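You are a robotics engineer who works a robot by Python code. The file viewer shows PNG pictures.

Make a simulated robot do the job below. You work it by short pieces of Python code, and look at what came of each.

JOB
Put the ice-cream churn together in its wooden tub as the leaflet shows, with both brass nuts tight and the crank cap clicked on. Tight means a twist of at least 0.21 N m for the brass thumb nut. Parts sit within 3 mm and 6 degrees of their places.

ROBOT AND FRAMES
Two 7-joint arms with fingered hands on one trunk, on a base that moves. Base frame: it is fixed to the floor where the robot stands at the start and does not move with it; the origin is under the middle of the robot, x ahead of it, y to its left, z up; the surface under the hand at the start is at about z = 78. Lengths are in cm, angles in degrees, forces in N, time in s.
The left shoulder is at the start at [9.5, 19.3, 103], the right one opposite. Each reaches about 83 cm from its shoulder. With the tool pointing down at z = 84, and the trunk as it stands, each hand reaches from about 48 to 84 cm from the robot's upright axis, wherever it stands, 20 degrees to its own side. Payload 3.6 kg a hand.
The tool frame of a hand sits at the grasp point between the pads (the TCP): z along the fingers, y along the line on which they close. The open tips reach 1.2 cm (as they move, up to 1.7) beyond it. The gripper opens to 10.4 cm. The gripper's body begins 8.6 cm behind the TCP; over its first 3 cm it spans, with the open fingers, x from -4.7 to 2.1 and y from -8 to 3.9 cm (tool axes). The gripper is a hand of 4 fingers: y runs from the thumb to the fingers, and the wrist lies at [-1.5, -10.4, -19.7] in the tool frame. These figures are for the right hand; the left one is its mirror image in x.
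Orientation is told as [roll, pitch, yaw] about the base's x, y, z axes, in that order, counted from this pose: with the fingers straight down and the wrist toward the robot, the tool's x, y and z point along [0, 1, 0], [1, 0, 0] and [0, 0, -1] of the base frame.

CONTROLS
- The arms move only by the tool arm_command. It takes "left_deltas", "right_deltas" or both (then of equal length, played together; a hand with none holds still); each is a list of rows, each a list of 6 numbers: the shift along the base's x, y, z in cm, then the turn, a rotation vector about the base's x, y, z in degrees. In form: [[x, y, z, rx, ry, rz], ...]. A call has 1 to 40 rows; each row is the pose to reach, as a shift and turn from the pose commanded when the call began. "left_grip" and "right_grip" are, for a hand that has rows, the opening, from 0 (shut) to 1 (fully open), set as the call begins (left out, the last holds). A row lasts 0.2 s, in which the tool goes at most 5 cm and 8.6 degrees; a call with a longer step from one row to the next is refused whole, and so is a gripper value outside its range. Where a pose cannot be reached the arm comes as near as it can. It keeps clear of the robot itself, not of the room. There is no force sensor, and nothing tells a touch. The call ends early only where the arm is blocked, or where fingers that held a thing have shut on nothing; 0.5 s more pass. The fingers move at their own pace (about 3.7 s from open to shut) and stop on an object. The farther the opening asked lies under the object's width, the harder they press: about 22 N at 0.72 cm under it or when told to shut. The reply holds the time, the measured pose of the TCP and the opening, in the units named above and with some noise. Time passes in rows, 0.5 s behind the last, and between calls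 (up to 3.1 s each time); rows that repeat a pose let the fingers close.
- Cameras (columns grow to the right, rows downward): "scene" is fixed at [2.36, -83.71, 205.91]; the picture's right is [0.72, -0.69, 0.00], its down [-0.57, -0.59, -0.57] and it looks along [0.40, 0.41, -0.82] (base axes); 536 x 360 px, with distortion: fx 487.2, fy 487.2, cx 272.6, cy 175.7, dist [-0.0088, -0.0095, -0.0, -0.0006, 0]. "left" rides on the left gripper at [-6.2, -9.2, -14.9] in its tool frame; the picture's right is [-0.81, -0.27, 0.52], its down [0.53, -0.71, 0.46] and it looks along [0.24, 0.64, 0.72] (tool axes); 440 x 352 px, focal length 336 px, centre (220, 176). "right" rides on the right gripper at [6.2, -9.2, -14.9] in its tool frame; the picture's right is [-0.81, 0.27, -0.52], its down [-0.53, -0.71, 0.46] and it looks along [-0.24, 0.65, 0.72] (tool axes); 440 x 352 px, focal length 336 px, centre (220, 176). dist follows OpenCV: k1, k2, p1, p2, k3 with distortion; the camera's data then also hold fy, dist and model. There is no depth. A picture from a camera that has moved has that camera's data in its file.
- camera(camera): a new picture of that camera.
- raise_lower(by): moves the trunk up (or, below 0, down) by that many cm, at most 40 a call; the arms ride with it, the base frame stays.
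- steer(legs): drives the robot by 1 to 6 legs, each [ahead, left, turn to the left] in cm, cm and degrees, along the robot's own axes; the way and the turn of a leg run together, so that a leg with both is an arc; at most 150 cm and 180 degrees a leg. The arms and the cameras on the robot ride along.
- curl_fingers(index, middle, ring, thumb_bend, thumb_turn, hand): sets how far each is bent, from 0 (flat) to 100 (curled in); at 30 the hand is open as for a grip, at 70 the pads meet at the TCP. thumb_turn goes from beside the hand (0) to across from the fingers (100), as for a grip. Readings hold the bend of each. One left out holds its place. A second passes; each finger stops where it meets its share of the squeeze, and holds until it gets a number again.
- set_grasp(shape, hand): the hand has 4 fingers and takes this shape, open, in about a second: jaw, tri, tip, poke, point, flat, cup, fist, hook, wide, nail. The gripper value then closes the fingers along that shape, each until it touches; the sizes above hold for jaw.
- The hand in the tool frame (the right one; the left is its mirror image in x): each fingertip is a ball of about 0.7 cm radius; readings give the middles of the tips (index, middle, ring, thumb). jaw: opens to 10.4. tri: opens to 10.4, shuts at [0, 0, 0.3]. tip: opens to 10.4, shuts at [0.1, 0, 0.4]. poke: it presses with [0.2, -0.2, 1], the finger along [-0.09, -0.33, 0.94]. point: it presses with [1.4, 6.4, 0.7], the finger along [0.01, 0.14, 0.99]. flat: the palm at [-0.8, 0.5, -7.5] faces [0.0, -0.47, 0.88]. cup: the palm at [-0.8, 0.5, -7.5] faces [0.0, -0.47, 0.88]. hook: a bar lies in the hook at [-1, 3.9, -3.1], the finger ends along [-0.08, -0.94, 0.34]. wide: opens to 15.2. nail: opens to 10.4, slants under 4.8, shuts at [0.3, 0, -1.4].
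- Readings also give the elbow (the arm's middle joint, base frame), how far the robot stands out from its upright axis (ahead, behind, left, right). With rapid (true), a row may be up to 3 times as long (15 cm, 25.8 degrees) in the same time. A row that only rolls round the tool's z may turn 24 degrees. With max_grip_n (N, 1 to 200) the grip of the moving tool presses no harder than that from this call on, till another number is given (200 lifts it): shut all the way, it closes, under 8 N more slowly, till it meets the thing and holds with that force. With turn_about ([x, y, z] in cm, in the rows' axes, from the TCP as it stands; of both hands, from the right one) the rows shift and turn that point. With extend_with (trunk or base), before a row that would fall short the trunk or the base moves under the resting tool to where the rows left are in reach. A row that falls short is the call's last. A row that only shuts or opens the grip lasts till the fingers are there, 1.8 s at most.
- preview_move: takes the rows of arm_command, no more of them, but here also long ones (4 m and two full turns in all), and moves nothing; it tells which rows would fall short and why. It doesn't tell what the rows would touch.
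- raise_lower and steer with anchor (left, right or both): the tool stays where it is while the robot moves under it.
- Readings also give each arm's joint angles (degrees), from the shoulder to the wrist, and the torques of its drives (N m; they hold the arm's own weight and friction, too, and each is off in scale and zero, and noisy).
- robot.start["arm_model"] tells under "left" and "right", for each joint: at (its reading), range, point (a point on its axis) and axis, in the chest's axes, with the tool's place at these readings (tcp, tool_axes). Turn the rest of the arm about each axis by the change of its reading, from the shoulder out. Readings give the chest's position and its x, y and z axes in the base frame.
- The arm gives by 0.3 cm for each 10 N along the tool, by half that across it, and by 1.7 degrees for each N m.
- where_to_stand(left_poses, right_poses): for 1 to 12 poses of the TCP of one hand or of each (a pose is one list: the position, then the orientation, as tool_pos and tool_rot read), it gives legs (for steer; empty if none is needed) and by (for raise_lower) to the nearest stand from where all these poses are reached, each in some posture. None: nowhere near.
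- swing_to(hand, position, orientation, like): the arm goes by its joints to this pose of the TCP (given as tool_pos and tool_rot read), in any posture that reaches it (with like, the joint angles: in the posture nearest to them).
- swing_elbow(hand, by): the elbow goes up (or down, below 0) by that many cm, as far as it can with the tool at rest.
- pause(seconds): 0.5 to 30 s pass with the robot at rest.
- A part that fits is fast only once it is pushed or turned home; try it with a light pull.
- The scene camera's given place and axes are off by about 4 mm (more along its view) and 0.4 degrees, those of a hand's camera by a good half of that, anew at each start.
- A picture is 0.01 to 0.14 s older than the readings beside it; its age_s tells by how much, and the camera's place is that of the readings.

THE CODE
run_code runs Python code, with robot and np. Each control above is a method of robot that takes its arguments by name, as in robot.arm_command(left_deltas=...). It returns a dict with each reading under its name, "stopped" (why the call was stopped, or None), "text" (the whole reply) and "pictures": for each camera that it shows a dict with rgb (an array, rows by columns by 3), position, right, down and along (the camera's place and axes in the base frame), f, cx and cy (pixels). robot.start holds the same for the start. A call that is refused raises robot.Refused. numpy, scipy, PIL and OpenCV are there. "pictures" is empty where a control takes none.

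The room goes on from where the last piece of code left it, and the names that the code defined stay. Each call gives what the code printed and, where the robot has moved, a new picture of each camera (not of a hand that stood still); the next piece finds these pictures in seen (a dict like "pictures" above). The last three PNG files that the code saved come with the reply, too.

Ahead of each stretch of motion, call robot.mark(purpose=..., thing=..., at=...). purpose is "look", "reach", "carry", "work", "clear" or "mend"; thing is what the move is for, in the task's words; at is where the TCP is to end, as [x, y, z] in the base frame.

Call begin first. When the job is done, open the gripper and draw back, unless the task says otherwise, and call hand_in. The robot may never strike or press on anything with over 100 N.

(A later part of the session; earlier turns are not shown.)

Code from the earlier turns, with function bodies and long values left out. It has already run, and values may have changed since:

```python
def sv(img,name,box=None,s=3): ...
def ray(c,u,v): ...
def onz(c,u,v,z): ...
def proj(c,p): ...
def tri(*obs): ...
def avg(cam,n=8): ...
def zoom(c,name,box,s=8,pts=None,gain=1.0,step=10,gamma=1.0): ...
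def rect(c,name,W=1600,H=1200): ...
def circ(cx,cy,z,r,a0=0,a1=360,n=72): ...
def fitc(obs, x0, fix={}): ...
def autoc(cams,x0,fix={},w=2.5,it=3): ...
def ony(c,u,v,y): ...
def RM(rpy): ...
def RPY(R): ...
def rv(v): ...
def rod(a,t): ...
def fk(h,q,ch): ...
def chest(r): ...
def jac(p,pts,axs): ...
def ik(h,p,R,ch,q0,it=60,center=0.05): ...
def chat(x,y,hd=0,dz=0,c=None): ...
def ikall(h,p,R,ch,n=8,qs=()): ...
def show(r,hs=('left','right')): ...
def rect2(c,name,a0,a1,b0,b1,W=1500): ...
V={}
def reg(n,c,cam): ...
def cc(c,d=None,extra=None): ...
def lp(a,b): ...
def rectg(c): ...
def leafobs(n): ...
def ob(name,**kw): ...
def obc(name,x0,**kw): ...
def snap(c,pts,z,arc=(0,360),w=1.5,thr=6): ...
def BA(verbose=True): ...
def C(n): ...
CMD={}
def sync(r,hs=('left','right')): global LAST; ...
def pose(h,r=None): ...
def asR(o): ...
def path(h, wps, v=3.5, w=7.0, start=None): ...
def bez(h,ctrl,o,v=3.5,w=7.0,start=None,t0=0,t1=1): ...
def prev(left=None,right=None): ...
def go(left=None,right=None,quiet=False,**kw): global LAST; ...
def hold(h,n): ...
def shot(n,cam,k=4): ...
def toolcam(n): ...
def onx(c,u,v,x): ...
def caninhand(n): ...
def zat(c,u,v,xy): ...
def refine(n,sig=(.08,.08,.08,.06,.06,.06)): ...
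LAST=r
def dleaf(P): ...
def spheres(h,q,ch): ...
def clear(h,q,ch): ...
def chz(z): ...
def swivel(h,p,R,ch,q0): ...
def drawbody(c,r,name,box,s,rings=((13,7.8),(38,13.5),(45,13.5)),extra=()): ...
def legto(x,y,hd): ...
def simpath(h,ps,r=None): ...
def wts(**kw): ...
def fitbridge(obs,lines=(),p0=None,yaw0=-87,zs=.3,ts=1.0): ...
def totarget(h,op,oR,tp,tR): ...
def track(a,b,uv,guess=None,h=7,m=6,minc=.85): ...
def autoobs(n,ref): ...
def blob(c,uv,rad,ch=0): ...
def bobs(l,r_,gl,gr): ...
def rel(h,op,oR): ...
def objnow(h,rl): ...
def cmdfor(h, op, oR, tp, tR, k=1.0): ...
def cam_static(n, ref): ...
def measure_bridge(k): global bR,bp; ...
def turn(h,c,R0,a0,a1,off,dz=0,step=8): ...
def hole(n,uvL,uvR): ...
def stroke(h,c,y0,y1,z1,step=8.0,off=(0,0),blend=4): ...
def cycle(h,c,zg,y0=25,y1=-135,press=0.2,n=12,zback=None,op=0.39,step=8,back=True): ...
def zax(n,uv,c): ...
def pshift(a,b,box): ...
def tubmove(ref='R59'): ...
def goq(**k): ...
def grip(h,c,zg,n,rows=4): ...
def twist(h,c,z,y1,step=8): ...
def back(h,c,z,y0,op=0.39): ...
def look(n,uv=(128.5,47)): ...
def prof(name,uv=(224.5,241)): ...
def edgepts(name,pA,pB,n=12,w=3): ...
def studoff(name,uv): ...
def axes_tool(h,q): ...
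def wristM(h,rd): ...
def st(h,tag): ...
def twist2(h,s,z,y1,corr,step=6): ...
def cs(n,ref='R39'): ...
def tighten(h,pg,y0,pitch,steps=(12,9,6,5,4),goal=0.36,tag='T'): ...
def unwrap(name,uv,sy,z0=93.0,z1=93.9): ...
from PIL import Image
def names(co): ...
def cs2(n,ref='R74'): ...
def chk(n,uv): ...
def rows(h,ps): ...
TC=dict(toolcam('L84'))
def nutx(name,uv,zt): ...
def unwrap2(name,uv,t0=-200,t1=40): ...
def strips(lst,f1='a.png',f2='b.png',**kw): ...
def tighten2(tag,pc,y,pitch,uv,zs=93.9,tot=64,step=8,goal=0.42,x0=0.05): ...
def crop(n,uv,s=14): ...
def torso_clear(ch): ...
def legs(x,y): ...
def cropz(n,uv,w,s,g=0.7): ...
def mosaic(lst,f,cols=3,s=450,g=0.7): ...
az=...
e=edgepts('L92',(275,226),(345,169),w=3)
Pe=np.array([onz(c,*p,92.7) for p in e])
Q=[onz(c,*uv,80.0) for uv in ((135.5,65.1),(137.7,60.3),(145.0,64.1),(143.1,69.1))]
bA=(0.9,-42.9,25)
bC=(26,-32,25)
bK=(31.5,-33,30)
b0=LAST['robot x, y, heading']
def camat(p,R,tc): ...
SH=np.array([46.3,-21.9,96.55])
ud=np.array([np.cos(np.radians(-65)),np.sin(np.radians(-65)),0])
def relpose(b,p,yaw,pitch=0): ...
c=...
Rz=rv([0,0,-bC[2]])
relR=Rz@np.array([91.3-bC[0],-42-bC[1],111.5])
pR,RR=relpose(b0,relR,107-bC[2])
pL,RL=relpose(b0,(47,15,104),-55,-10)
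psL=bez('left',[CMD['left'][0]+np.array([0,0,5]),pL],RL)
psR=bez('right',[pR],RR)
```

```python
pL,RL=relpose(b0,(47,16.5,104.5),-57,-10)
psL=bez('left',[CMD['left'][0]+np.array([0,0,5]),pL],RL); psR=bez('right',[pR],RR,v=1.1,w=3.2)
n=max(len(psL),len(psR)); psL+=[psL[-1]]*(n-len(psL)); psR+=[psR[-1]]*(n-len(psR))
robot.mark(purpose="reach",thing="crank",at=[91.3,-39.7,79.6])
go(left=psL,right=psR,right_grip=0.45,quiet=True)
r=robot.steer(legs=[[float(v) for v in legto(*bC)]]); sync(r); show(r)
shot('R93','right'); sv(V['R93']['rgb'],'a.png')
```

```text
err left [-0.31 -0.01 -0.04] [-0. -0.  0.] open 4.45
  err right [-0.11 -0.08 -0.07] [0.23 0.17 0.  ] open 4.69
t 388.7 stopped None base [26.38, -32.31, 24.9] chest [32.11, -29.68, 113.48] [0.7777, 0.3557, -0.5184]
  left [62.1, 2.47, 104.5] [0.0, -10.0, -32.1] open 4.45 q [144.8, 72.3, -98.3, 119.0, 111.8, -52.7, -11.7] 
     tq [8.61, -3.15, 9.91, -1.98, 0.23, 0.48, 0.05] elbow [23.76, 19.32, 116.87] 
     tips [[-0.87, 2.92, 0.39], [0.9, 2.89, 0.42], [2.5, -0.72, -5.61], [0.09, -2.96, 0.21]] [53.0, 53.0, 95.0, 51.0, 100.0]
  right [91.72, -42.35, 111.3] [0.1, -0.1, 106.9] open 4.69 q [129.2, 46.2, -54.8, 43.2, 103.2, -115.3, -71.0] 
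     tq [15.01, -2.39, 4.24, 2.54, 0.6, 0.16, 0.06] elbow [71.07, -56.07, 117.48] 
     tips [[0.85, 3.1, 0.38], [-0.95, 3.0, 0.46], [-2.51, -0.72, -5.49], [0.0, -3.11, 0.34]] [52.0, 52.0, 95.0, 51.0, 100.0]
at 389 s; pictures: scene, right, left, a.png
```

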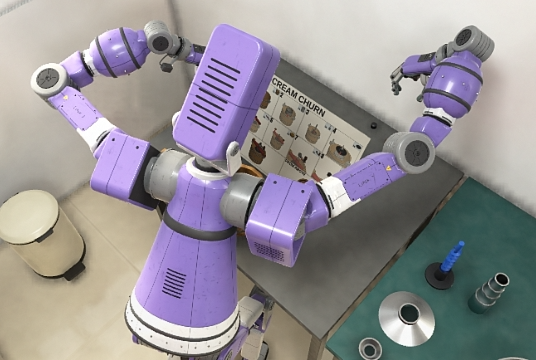

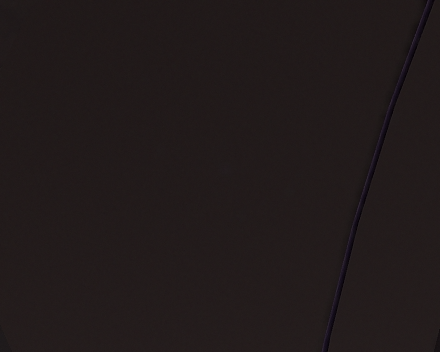

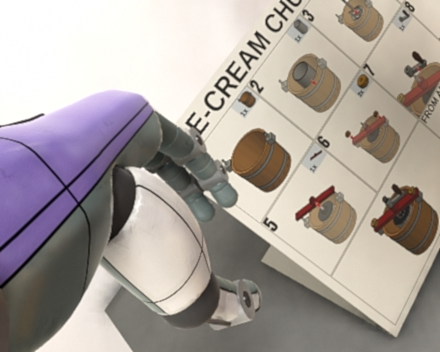

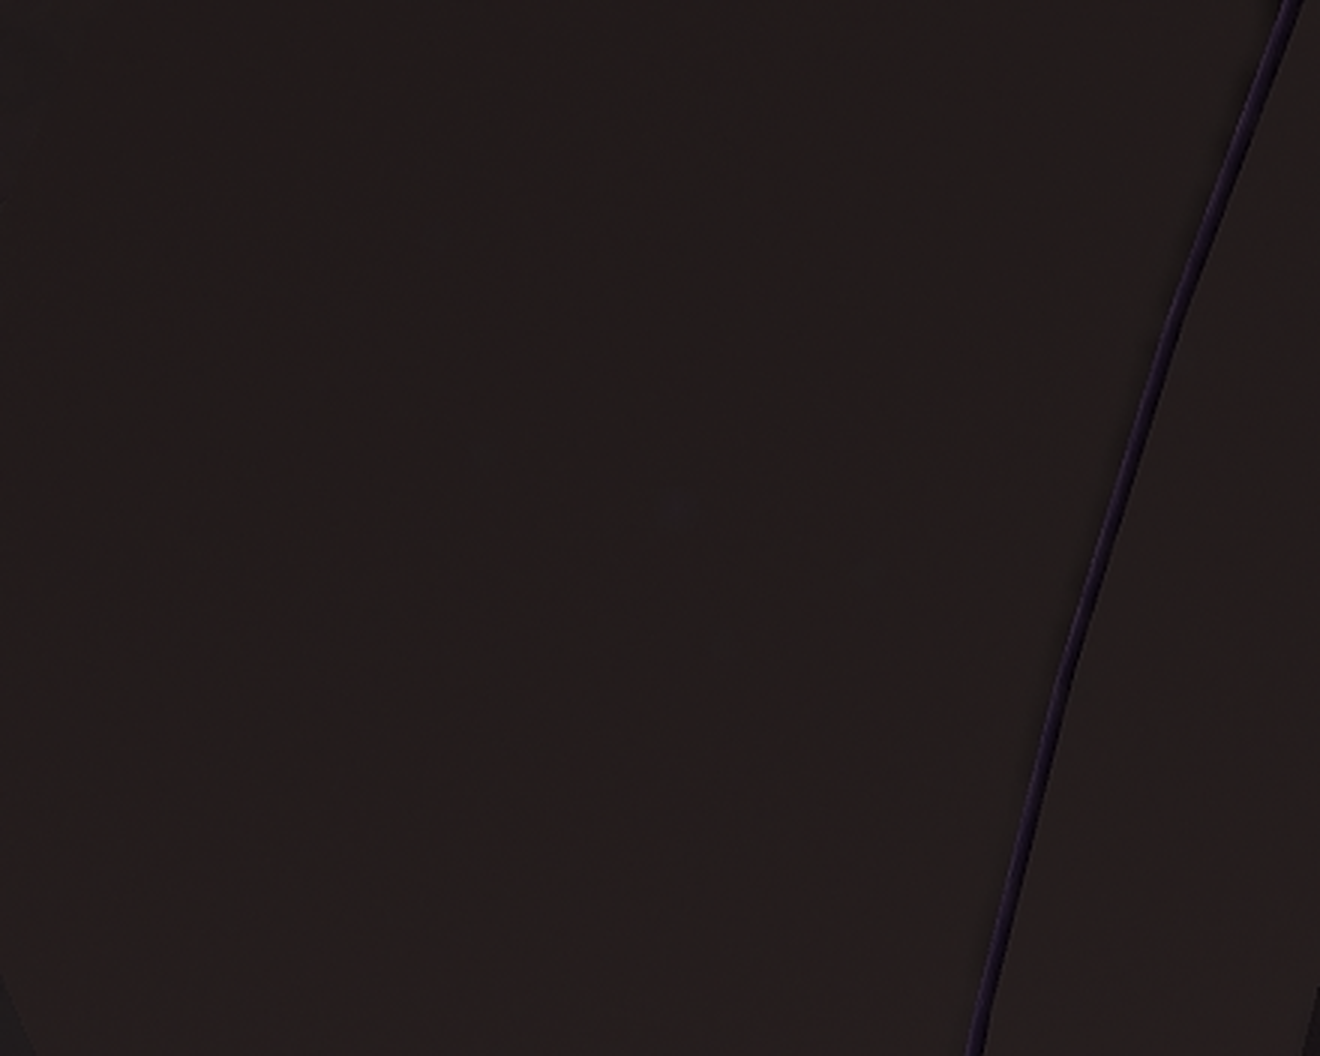

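```python
def camgap(h,q,ch):
    p,R,P,A=fk(h,q,ch); cam=p+R@np.array([6.2 if h=='right' else -6.2,-9.2,-14.9])
    w=P[5]; a=(P[4]-w)/np.linalg.norm(P[4]-w); s=(cam-w)@a
    return round(s,1),round(np.linalg.norm(cam-w-s*a),1)
print(camgap('right',np.array(LAST['right_joint angles']),chest(LAST)), camgap('left',np.array(V['L57']['read']['left_joint angles']),chest(V['L57']['read'])))
hub=np.array([91.33,-39.72,80.0])
ps=bez('right',[hub+np.array([0,-0.5,20]),hub+np.array([-0.3,0,5.0])],[0,0,107])
np.set_printoptions(linewidth=200,suppress=True)
print(np.round(simpath('right',ps+[(hub+[0,0,-0.4],ps[-1][1])]),1))
for z in (5,2.5,-0.4):
    o=ik('right',hub+[0,0,z],RM([0,0,107]),chest(LAST),np.array(LAST['right_joint angles']),center=0); print(o[0].round(),camgap('right',o[0],chest(LAST)))
print(prev(right=ps).split('\n')[0])
```

```text
(np.float64(9.1), np.float64(1.1)) (np.float64(8.7), np.float64(3.0))
[[ 91.7 -42.1 109.7   0.    0.2  71.2 -56.5 115.6  12.2   5.5]
 [ 91.6 -41.5 106.4   0.    1.1  71.2 -56.9 112.4  10.8   5.5]
 [ 91.5 -41.1 103.1   0.    2.9  71.  -57.2 109.8  10.1   5.6]
 [ 91.4 -40.7  99.8   0.    5.4  70.6 -57.6 107.6   9.4   5.7]
 [ 91.3 -40.4  96.6   0.    8.3  70.1 -57.9 105.7   8.3   5.8]
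 [ 91.2 -40.1  93.3   0.   11.2  69.5 -58.1 104.    7.5   5.9]
 [ 91.1 -39.9  90.    0.   14.2  69.  -58.2 102.5   7.1   6.1]
 [ 91.1 -39.8  86.7   0.   17.2  68.5 -58.1 101.1   6.8   6.2]
 [ 91.  -39.7  85.    0.   18.7  68.3 -58.  100.5   6.8   6.3]
 [ 91.3 -39.7  79.6   0.   23.   67.9 -56.9  98.9   7.    6.3]]
[ 83.  45. -27.  61.  87. -98. -79.] (np.float64(8.5), np.float64(3.5))
[ 81.  44. -27.  59.  86. -96. -82.] (np.float64(8.3), np.float64(3.9))
[ 79.  42. -27.  56.  85. -93. -85.] (np.float64(8.1), np.float64(4.3))
every row is in reach
at 389 s; pictures: scene
```

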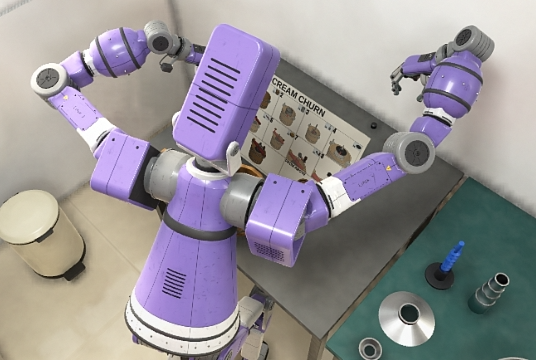

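```python
for psi in (65,75,85,95):
    ps=bez('right',[hub+np.array([0.5,-3,20]),hub+np.array([0,-1,7.5])],[0,0,psi])
    q=np.array(LAST['right_joint angles']); cl=[]
    for p,R in ps:
        q=ik('right',p,R,chest(LAST),q,center=0)[0]; cl.append(clear('right',q,chest(LAST))[0])
    print(psi,q.round(),camgap('right',q,chest(LAST)),np.round(cl,1))
for n in ('L65a','L66a','W8','L87','R4','R39'):
    rd=V[n]['read']; h=V[n]['cam']; print(n,camgap(h,np.array(rd[h+'_joint angles']),chest(rd)))
```

```text
65 [ 67.  56. -18.  88.  79. -77. -30.] (np.float64(4.3), np.float64(8.1)) [12.2 11.4 11.5 10.7  9.2  6.1  3.6  2.8]
75 [ 71.  54. -20.  83.  84. -81. -42.] (np.float64(5.8), np.float64(7.1)) [12.2 11.3 11.5 10.6  9.8  7.5  5.5  4.8]
85 [ 75.  52. -22.  76.  87. -87. -54.] (np.float64(7.1), np.float64(5.8)) [12.3 11.2 11.3 10.4  9.7  8.8  7.3  6.8]
95 [ 80.  50. -25.  70.  89. -93. -65.] (np.float64(8.0), np.float64(4.5)) [12.3 11.1 10.9 10.2  9.3  8.7  8.   7.7]
L65a (np.float64(-5.0), np.float64(7.7))
L66a (np.float64(-5.0), np.float64(7.7))
W8 (np.float64(-8.0), np.float64(4.5))
L87 (np.float64(-7.8), np.float64(4.8))
R4 (np.float64(-1.5), np.float64(9.1))
R39 (np.float64(2.2), np.float64(8.9))
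at 389 s; pictures: none, as the robot has not moved
```

```python
ps=bez('right',[hub+np.array([0.5,-3.5,20]),hub+np.array([0,-1.5,7.5])],[0,0,77])
print(prev(right=ps).split('\n')[0])
robot.mark(purpose="reach",thing="crank",at=[91.3,-39.7,79.6])
go(right=ps)
print(clear('right',np.array(LAST['right_joint angles']),chest(LAST)))
shot('R94','right'); sv(V['R94']['rgb'],'a.png')
q=proj(C('R94'),hub); print(q)
zoom(V['R94'],'b.png',(int(q[0])-50,int(q[1])-60,int(q[0])+60,min(352,int(q[1])+45)),8,pts=[q])
```

```text
every row is in reach
t 390.9 stopped None base [26.42, -32.32, 24.9] chest [32.07, -29.69, 113.49] [0.778, 0.3559, -0.5178]
  right [91.36, -41.07, 87.57] [0.1, 0.1, 76.8] open 4.69 q [88.8, 65.5, -53.5, 80.9, 101.9, -67.2, -45.8] 
     tq [11.57, 6.05, 7.26, 1.95, 0.42, 0.54, 0.1] elbow [65.25, -66.06, 105.71] 
     tips [[0.85, 3.1, 0.38], [-0.95, 3.0, 0.46], [-2.51, -0.72, -5.49], [0.0, -3.11, 0.34]] [52.0, 52.0, 95.0, 51.0, 100.0]
  err right [0.03 0.15 0.07] [-0.07  0.12 -0.2 ] open 4.69
(5.433232645087151, 10.427860809672413)
[161.37 257.96]
at 391 s; pictures: scene, right, a.png, b.png
```

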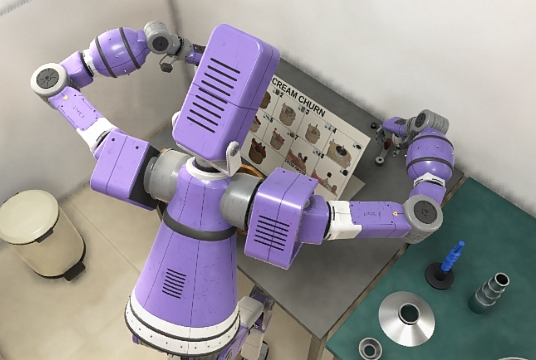

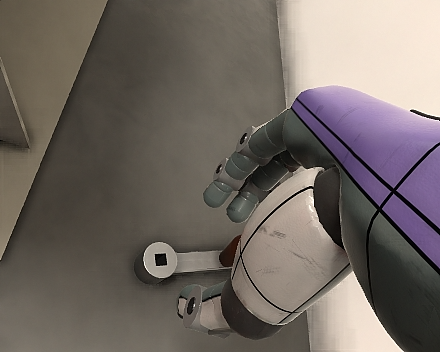

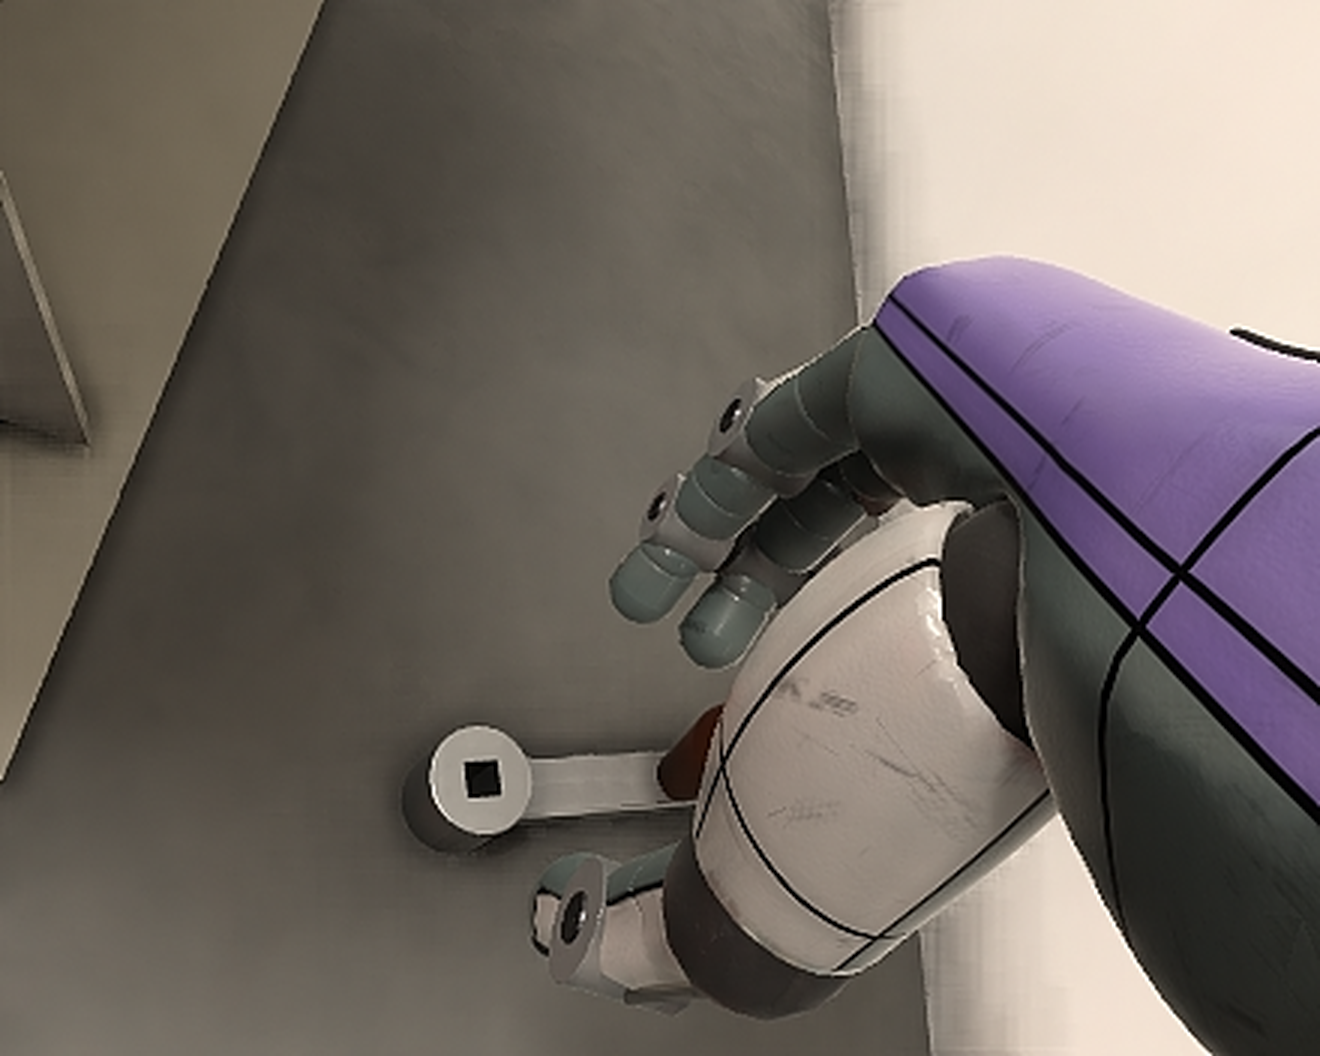

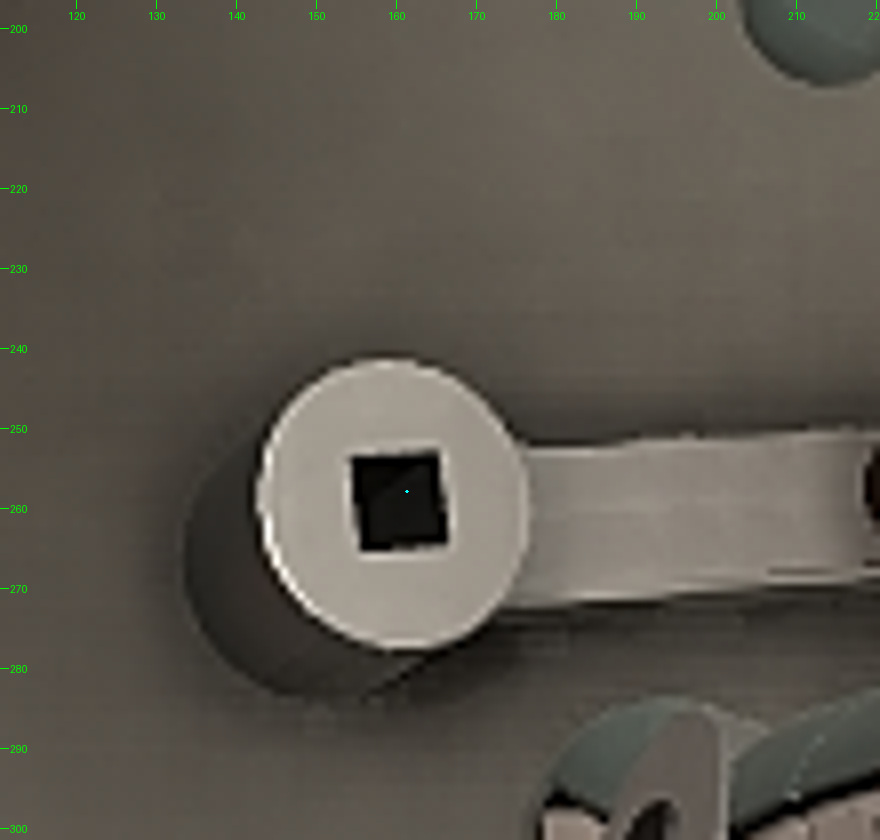

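```python
c=C('R94'); hub2=onz(c,160.4,259.0,80.0)
e1=edgepts('R94',(179,252),(215,250.2),w=2); Pe=np.array([onz(c,*p,78.95) for p in e1]); print(hub2,'arm',az(np.polyfit(np.arange(12),Pe,1)[0]))
Q=[onz(c,*uv,80.0) for uv in ((154.3,253.4),(165.3,252.8),(166.6,264.5),(155.5,265.3))]
print([np.linalg.norm(Q[i]-Q[(i+1)%4]).round(2) for i in range(4)],[az(Q[(i+1)%4]-Q[i]) for i in range(4)])
print('hub dia',np.linalg.norm(onz(c,158.5,241.2,80)-onz(c,161.5,277.6,80)))
print('table edge',[onz(c,*uv,78.05).round(1) for uv in ((276,5),(286,105),(308,330))])
hub=np.array([hub2[0],hub2[1],80.0])
Rg=RM([0,0,107]); pg=hub+np.array([0,0,-0.42])
ps=path('right',[(hub+np.array([-0.25,-0.1,3.0]),Rg,1.2),(hub+np.array([-0.1,0,0.4]),Rg,1.0)])
print(len(ps),prev(right=ps).split('\n')[0])
go(right=ps); print(clear('right',np.array(LAST['right_joint angles']),chest(LAST)))
shot('S95','scene');shot('R95','right'); zoom(V['S95'],'a.png',(350,100,440,190),10)
```

```text
[ 91.27 -39.81  80.  ] arm 18.8
[np.float64(0.84), np.float64(0.85), np.float64(0.84), np.float64(0.84)] [18.4, -72.6, -161.8, 107.6]
hub dia 2.599076507239812
table edge [array([104.2,  10.7,  78. ]), array([105.5, -13.7,  78. ]), array([106.8, -41.7,  78. ])]
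8 every row is in reach
t 392.8 stopped None base [26.42, -32.32, 24.9] chest [32.09, -29.69, 113.45] [0.7777, 0.3558, -0.5182]
  right [91.16, -39.65, 80.56] [0.0, -0.3, 107.0] open 4.69 q [90.2, 51.2, -56.3, 57.5, 106.8, -82.2, -84.9] 
     tq [13.9, 4.99, 5.96, 2.48, 0.61, 0.11, 0.12] elbow [68.64, -59.3, 102.64] 
     tips [[0.85, 3.1, 0.38], [-0.95, 3.0, 0.46], [-2.51, -0.72, -5.49], [0.0, -3.11, 0.34]] [52.0, 52.0, 95.0, 51.0, 100.0]
  err right [-0.01  0.16  0.16] [ 0.29  0.09 -0.  ] open 4.69
(7.725293774550356, 6.479274232521658)
at 393 s; pictures: scene, right, a.png
```

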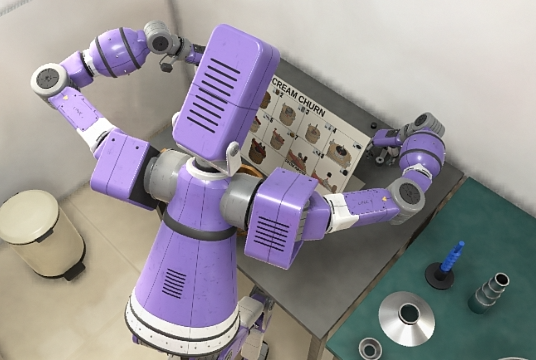

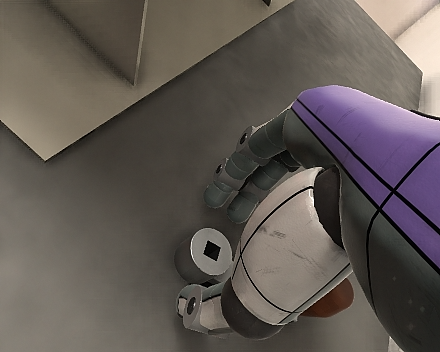

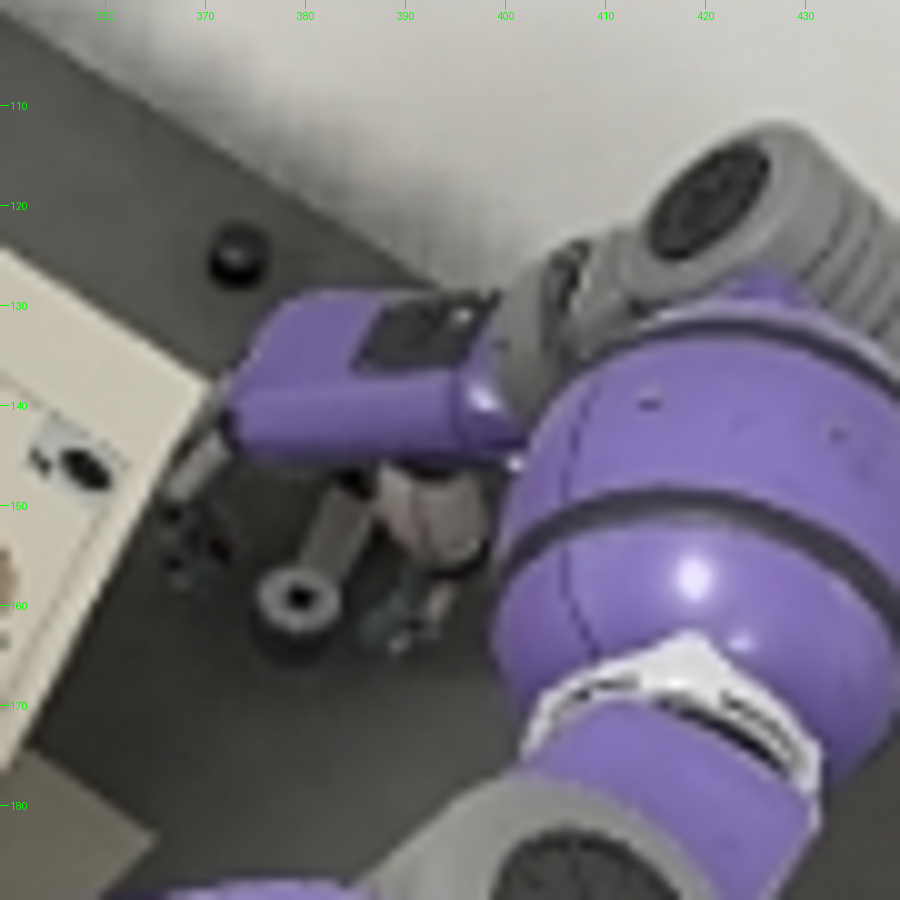

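```python
TR_=dict(toolcam('R95'))
for key in ('position','right','down','along'):
    TR_[key]=np.mean([toolcam('R%d'%k)[key] for k in (53,54,55,56,57,58,59,60,61,64,65,66,67,68,69,70,71,74,75,76,77,85,86,87,89,92,94,95)],0)
b=blob(V['R95'],(212,249),11); Pn=onz(C('R95'),*b,80.0); off=onz(TR_,*b,pose('right')[0][2]-80.0); print(b,Pn,off)
p0,R0=CMD['right']
pg=p0+off[0]*R0[:,0]+(off[1]+0.1)*R0[:,1]; pg[2]=79.45; print(pg)
go(right=path('right',[(pg,None,0.5)]),quiet=True)
go(right=hold('right',6),right_grip=0.0,max_grip_n=18,quiet=True); print(pose('right')[0],LAST['right_fingertips'])
shot('R96','right')
robot.mark(purpose="carry",thing="crank",at=[46.3,-21.9,96.1])
go(right=path('right',[(pg+np.array([0,0,2.4]),None,0.8)]))
shot('R97','right')
zoom(V['R96'],'a.png',(150,170,390,350),5,gamma=0.8);zoom(V['R97'],'b.png',(150,170,390,350),5,gamma=0.8)
```

```text
[211.61 250.31] [ 91.37 -39.85  80.  ] [-0.15 -0.12  0.56]
[ 91.33 -39.79  79.45]
  err right [-0.03 -0.02  0.06] [ 0.29  0.09 -0.1 ] open 4.69
  err right [-0.02 -0.03  0.1 ] [ 0.29  0.09 -0.1 ] open 1.45
[ 91.31 -39.82  79.55] [[0.9, 1.15, 0.42], [-0.81, 1.31, 0.42], [-2.57, -0.47, -6.65], [0.02, -1.95, 0.4]]
t 397.8 stopped None base [26.42, -32.32, 24.9] chest [32.09, -29.68, 113.45] [0.7777, 0.3558, -0.5182]
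  right [91.24, -39.76, 82.02] [0.0, -0.2, 106.9] open 1.45 q [91.3, 51.6, -55.5, 58.4, 106.3, -83.6, -83.4] 
     tq [14.82, 4.35, 6.37, 2.31, 0.73, 0.01, 0.1] elbow [68.6, -59.76, 103.08] 
     tips [[1.06, 1.17, 0.41], [-0.88, 1.24, 0.39], [-2.47, -0.38, -6.56], [0.02, -1.95, 0.4]] [66.0, 66.0, 100.0, 60.0, 100.0]
  err right [-0.09  0.03  0.17] [ 0.19  0.06 -0.1 ] open 1.45
at 398 s; pictures: scene, right, a.png, b.png
```

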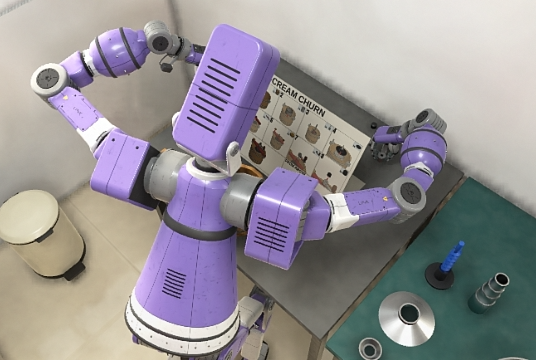

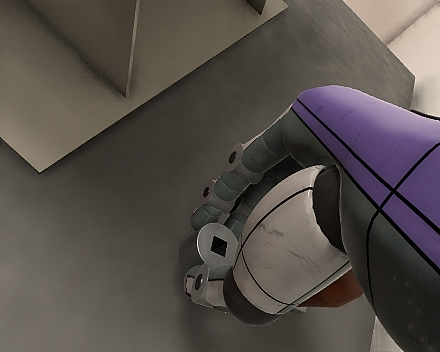

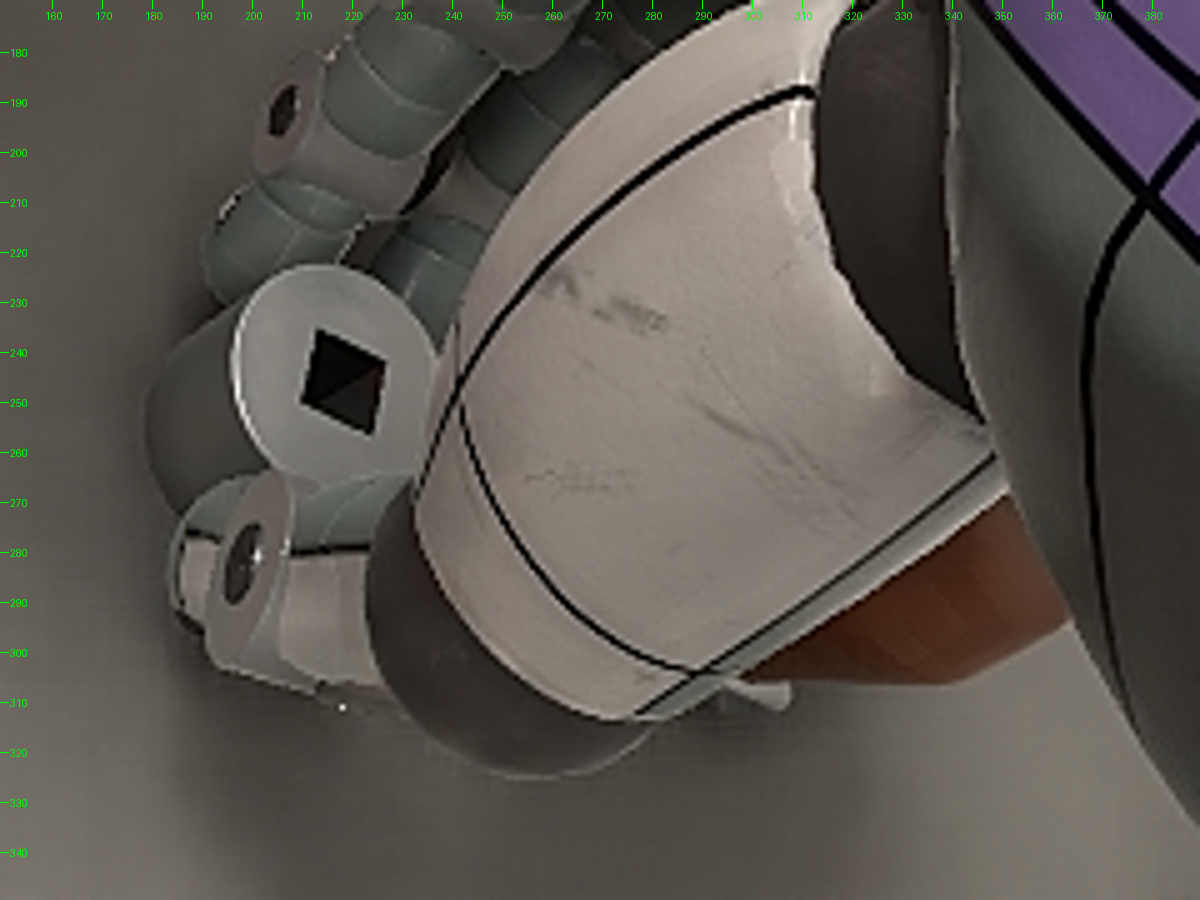

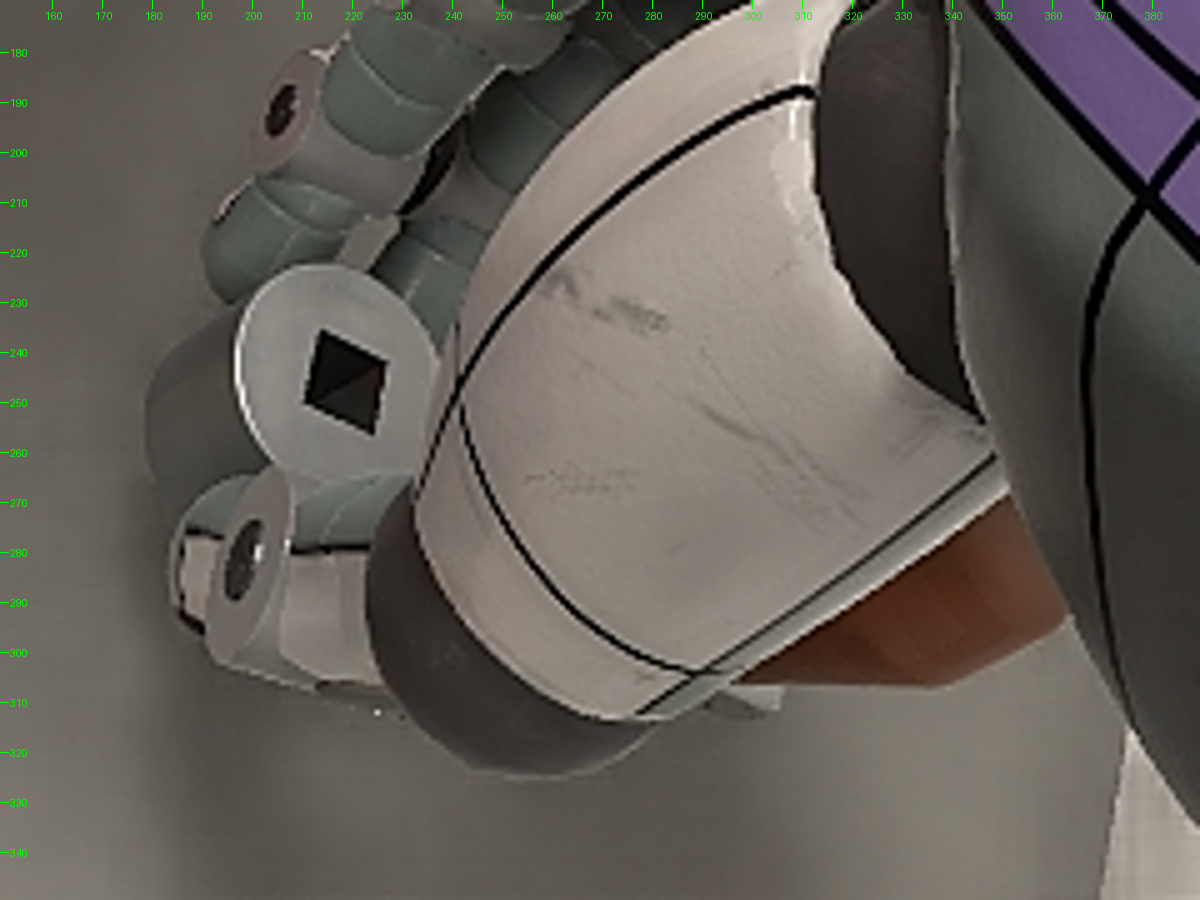

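```python
p0,R0=CMD['right']
ps=bez('right',[p0+np.array([0,-2,10]),np.array([88,-50,102.])],[0,0,85],t0=0.2)
print(np.round(simpath('right',ps),1)[:,-2:].T,prev(right=ps).split('\n')[0])
robot.mark(purpose="carry",thing="crank",at=[46.3,-21.9,96.1])
go(right=ps,quiet=True)
shot('R98','right'); sv(V['R98']['rgb'],'a.png')
print(legto(*bA))
r=robot.steer(legs=[[float(v) for v in legto(*bA)]]); sync(r); show(r)
shot('L99','left');shot('R99','right'); sv(V['L99']['rgb'],'b.png')
```

```text
[[ 7.9  8.7 10.1 10.1  9.   8.8  9.   9. ]
 [ 6.2  6.4  7.4  8.5  9.8 11.2 12.8 13.6]] every row is in reach
  err right [ 0.04 -0.09 -0.04] [-0.3   0.03 -0.2 ] open 1.45
[-27.60553132785202, 1.1633288009650855, 0.10000000000000142]
t 402.3 stopped None base [1.01, -42.67, 24.8] chest [6.15, -40.36, 113.43] [0.7761, 0.3589, -0.5185]
  left [36.06, -7.85, 104.7] [0.0, -10.0, -31.7] open 4.45 q [145.0, 72.2, -98.2, 119.0, 111.9, -52.8, -11.6] 
     tq [8.33, -3.18, 9.86, -1.81, 0.19, 0.54, 0.08] elbow [-2.36, 8.75, 116.76] 
     tips [[-0.87, 2.92, 0.39], [0.9, 2.89, 0.42], [2.5, -0.72, -5.61], [0.09, -2.96, 0.21]] [53.0, 53.0, 95.0, 51.0, 100.0]
  right [62.31, -60.4, 102.07] [0.0, 0.0, 85.2] open 1.39 q [105.2, 75.6, -51.3, 79.1, 112.7, -90.9, -53.4] 
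     tq [10.49, 3.56, 7.2, 1.49, 0.63, 0.49, 0.08] elbow [37.26, -79.73, 111.3] 
     tips [[0.81, 1.34, 0.4], [-0.88, 1.24, 0.39], [-2.47, -0.38, -6.56], [0.1, -2.05, 0.33]] [65.0, 66.0, 100.0, 60.0, 100.0]
at 402 s; pictures: scene, right, left, a.png, b.png
```

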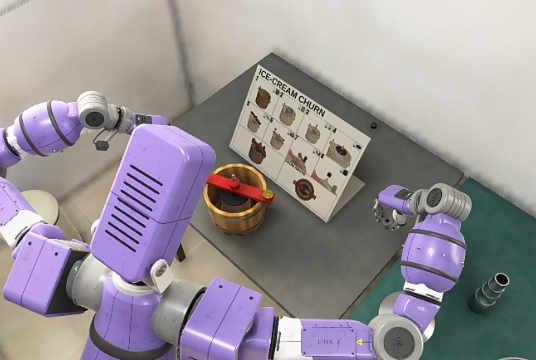

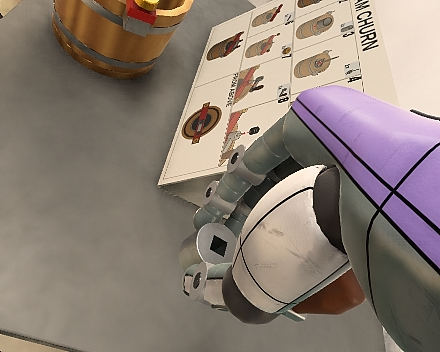

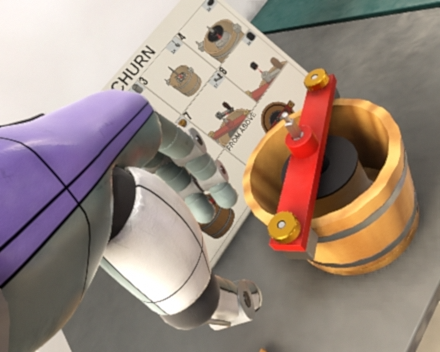

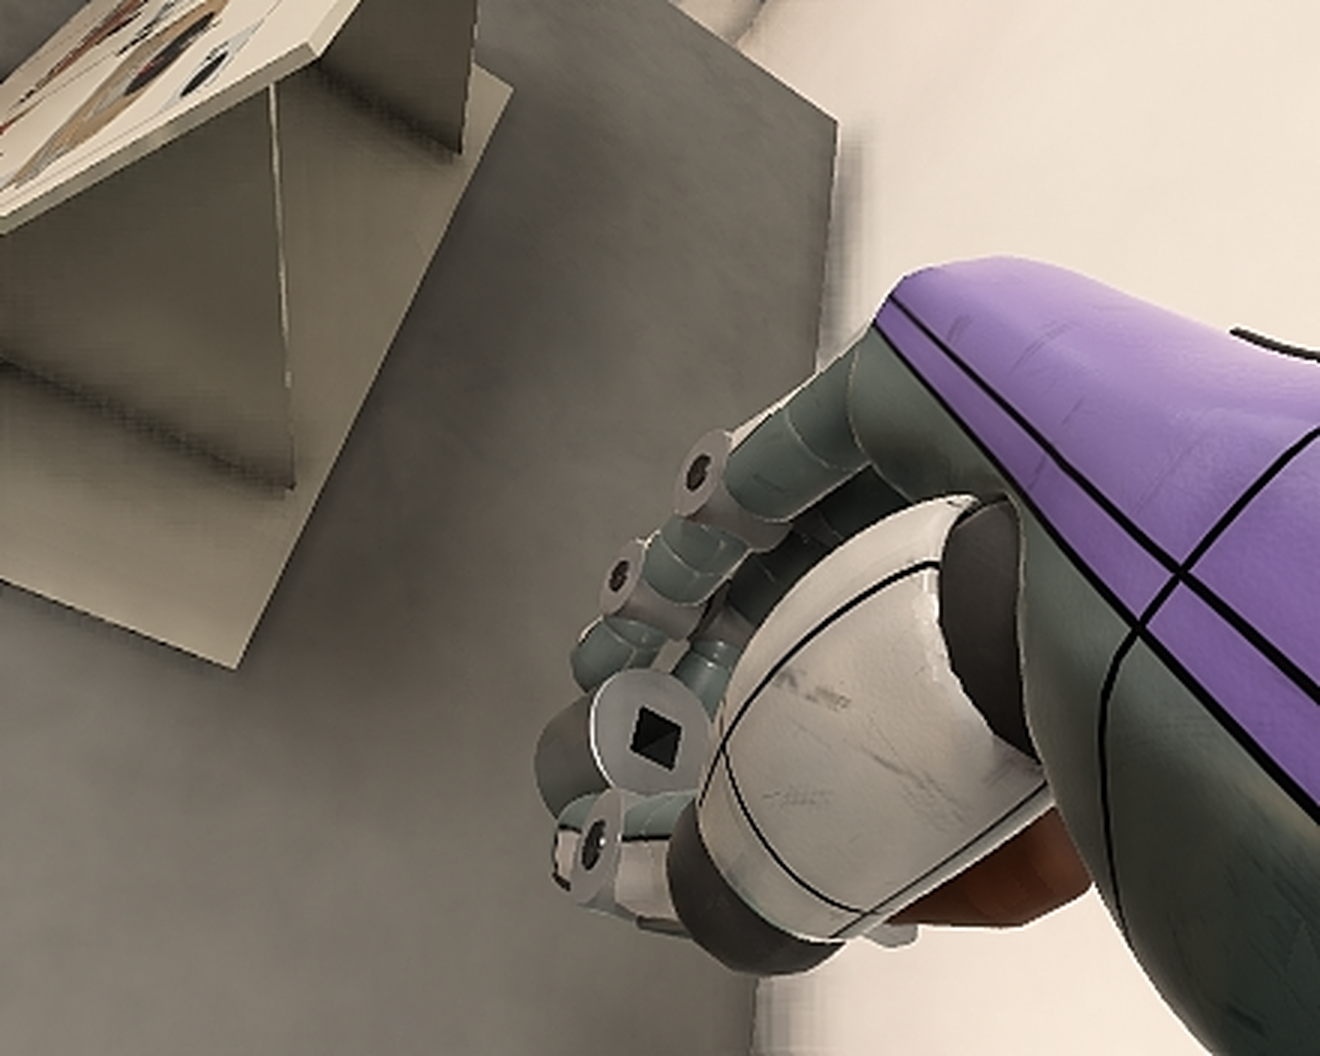

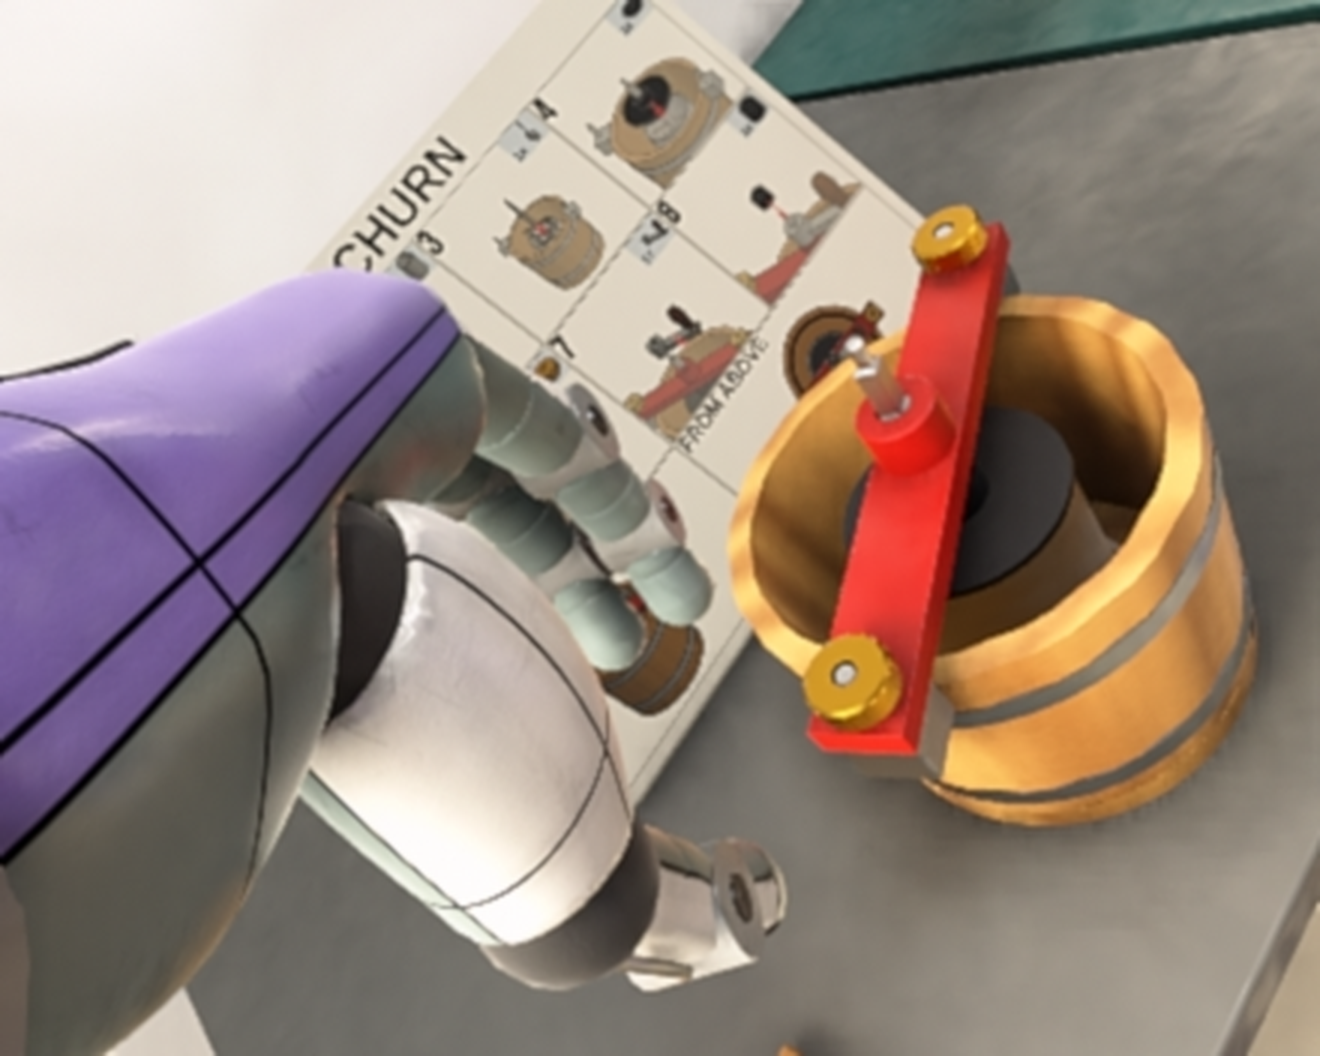

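```python
zoom(V['R96'],'a.png',(170,212,250,282),12,gamma=0.8)
zoom(V['R99'],'b.png',(170,212,250,282),12,gamma=0.9)
ims=[]
for n in ('R96','R97','R99'):
    zoom(V[n],'c.png',(280,280,375,325),12,gamma=0.8); ims.append(np.asarray(Image.open('c.png').convert('RGB')))
Image.fromarray(np.vstack(ims)).save('c.png')
```

```text
at 402 s; pictures: a.png, b.png, c.png
```

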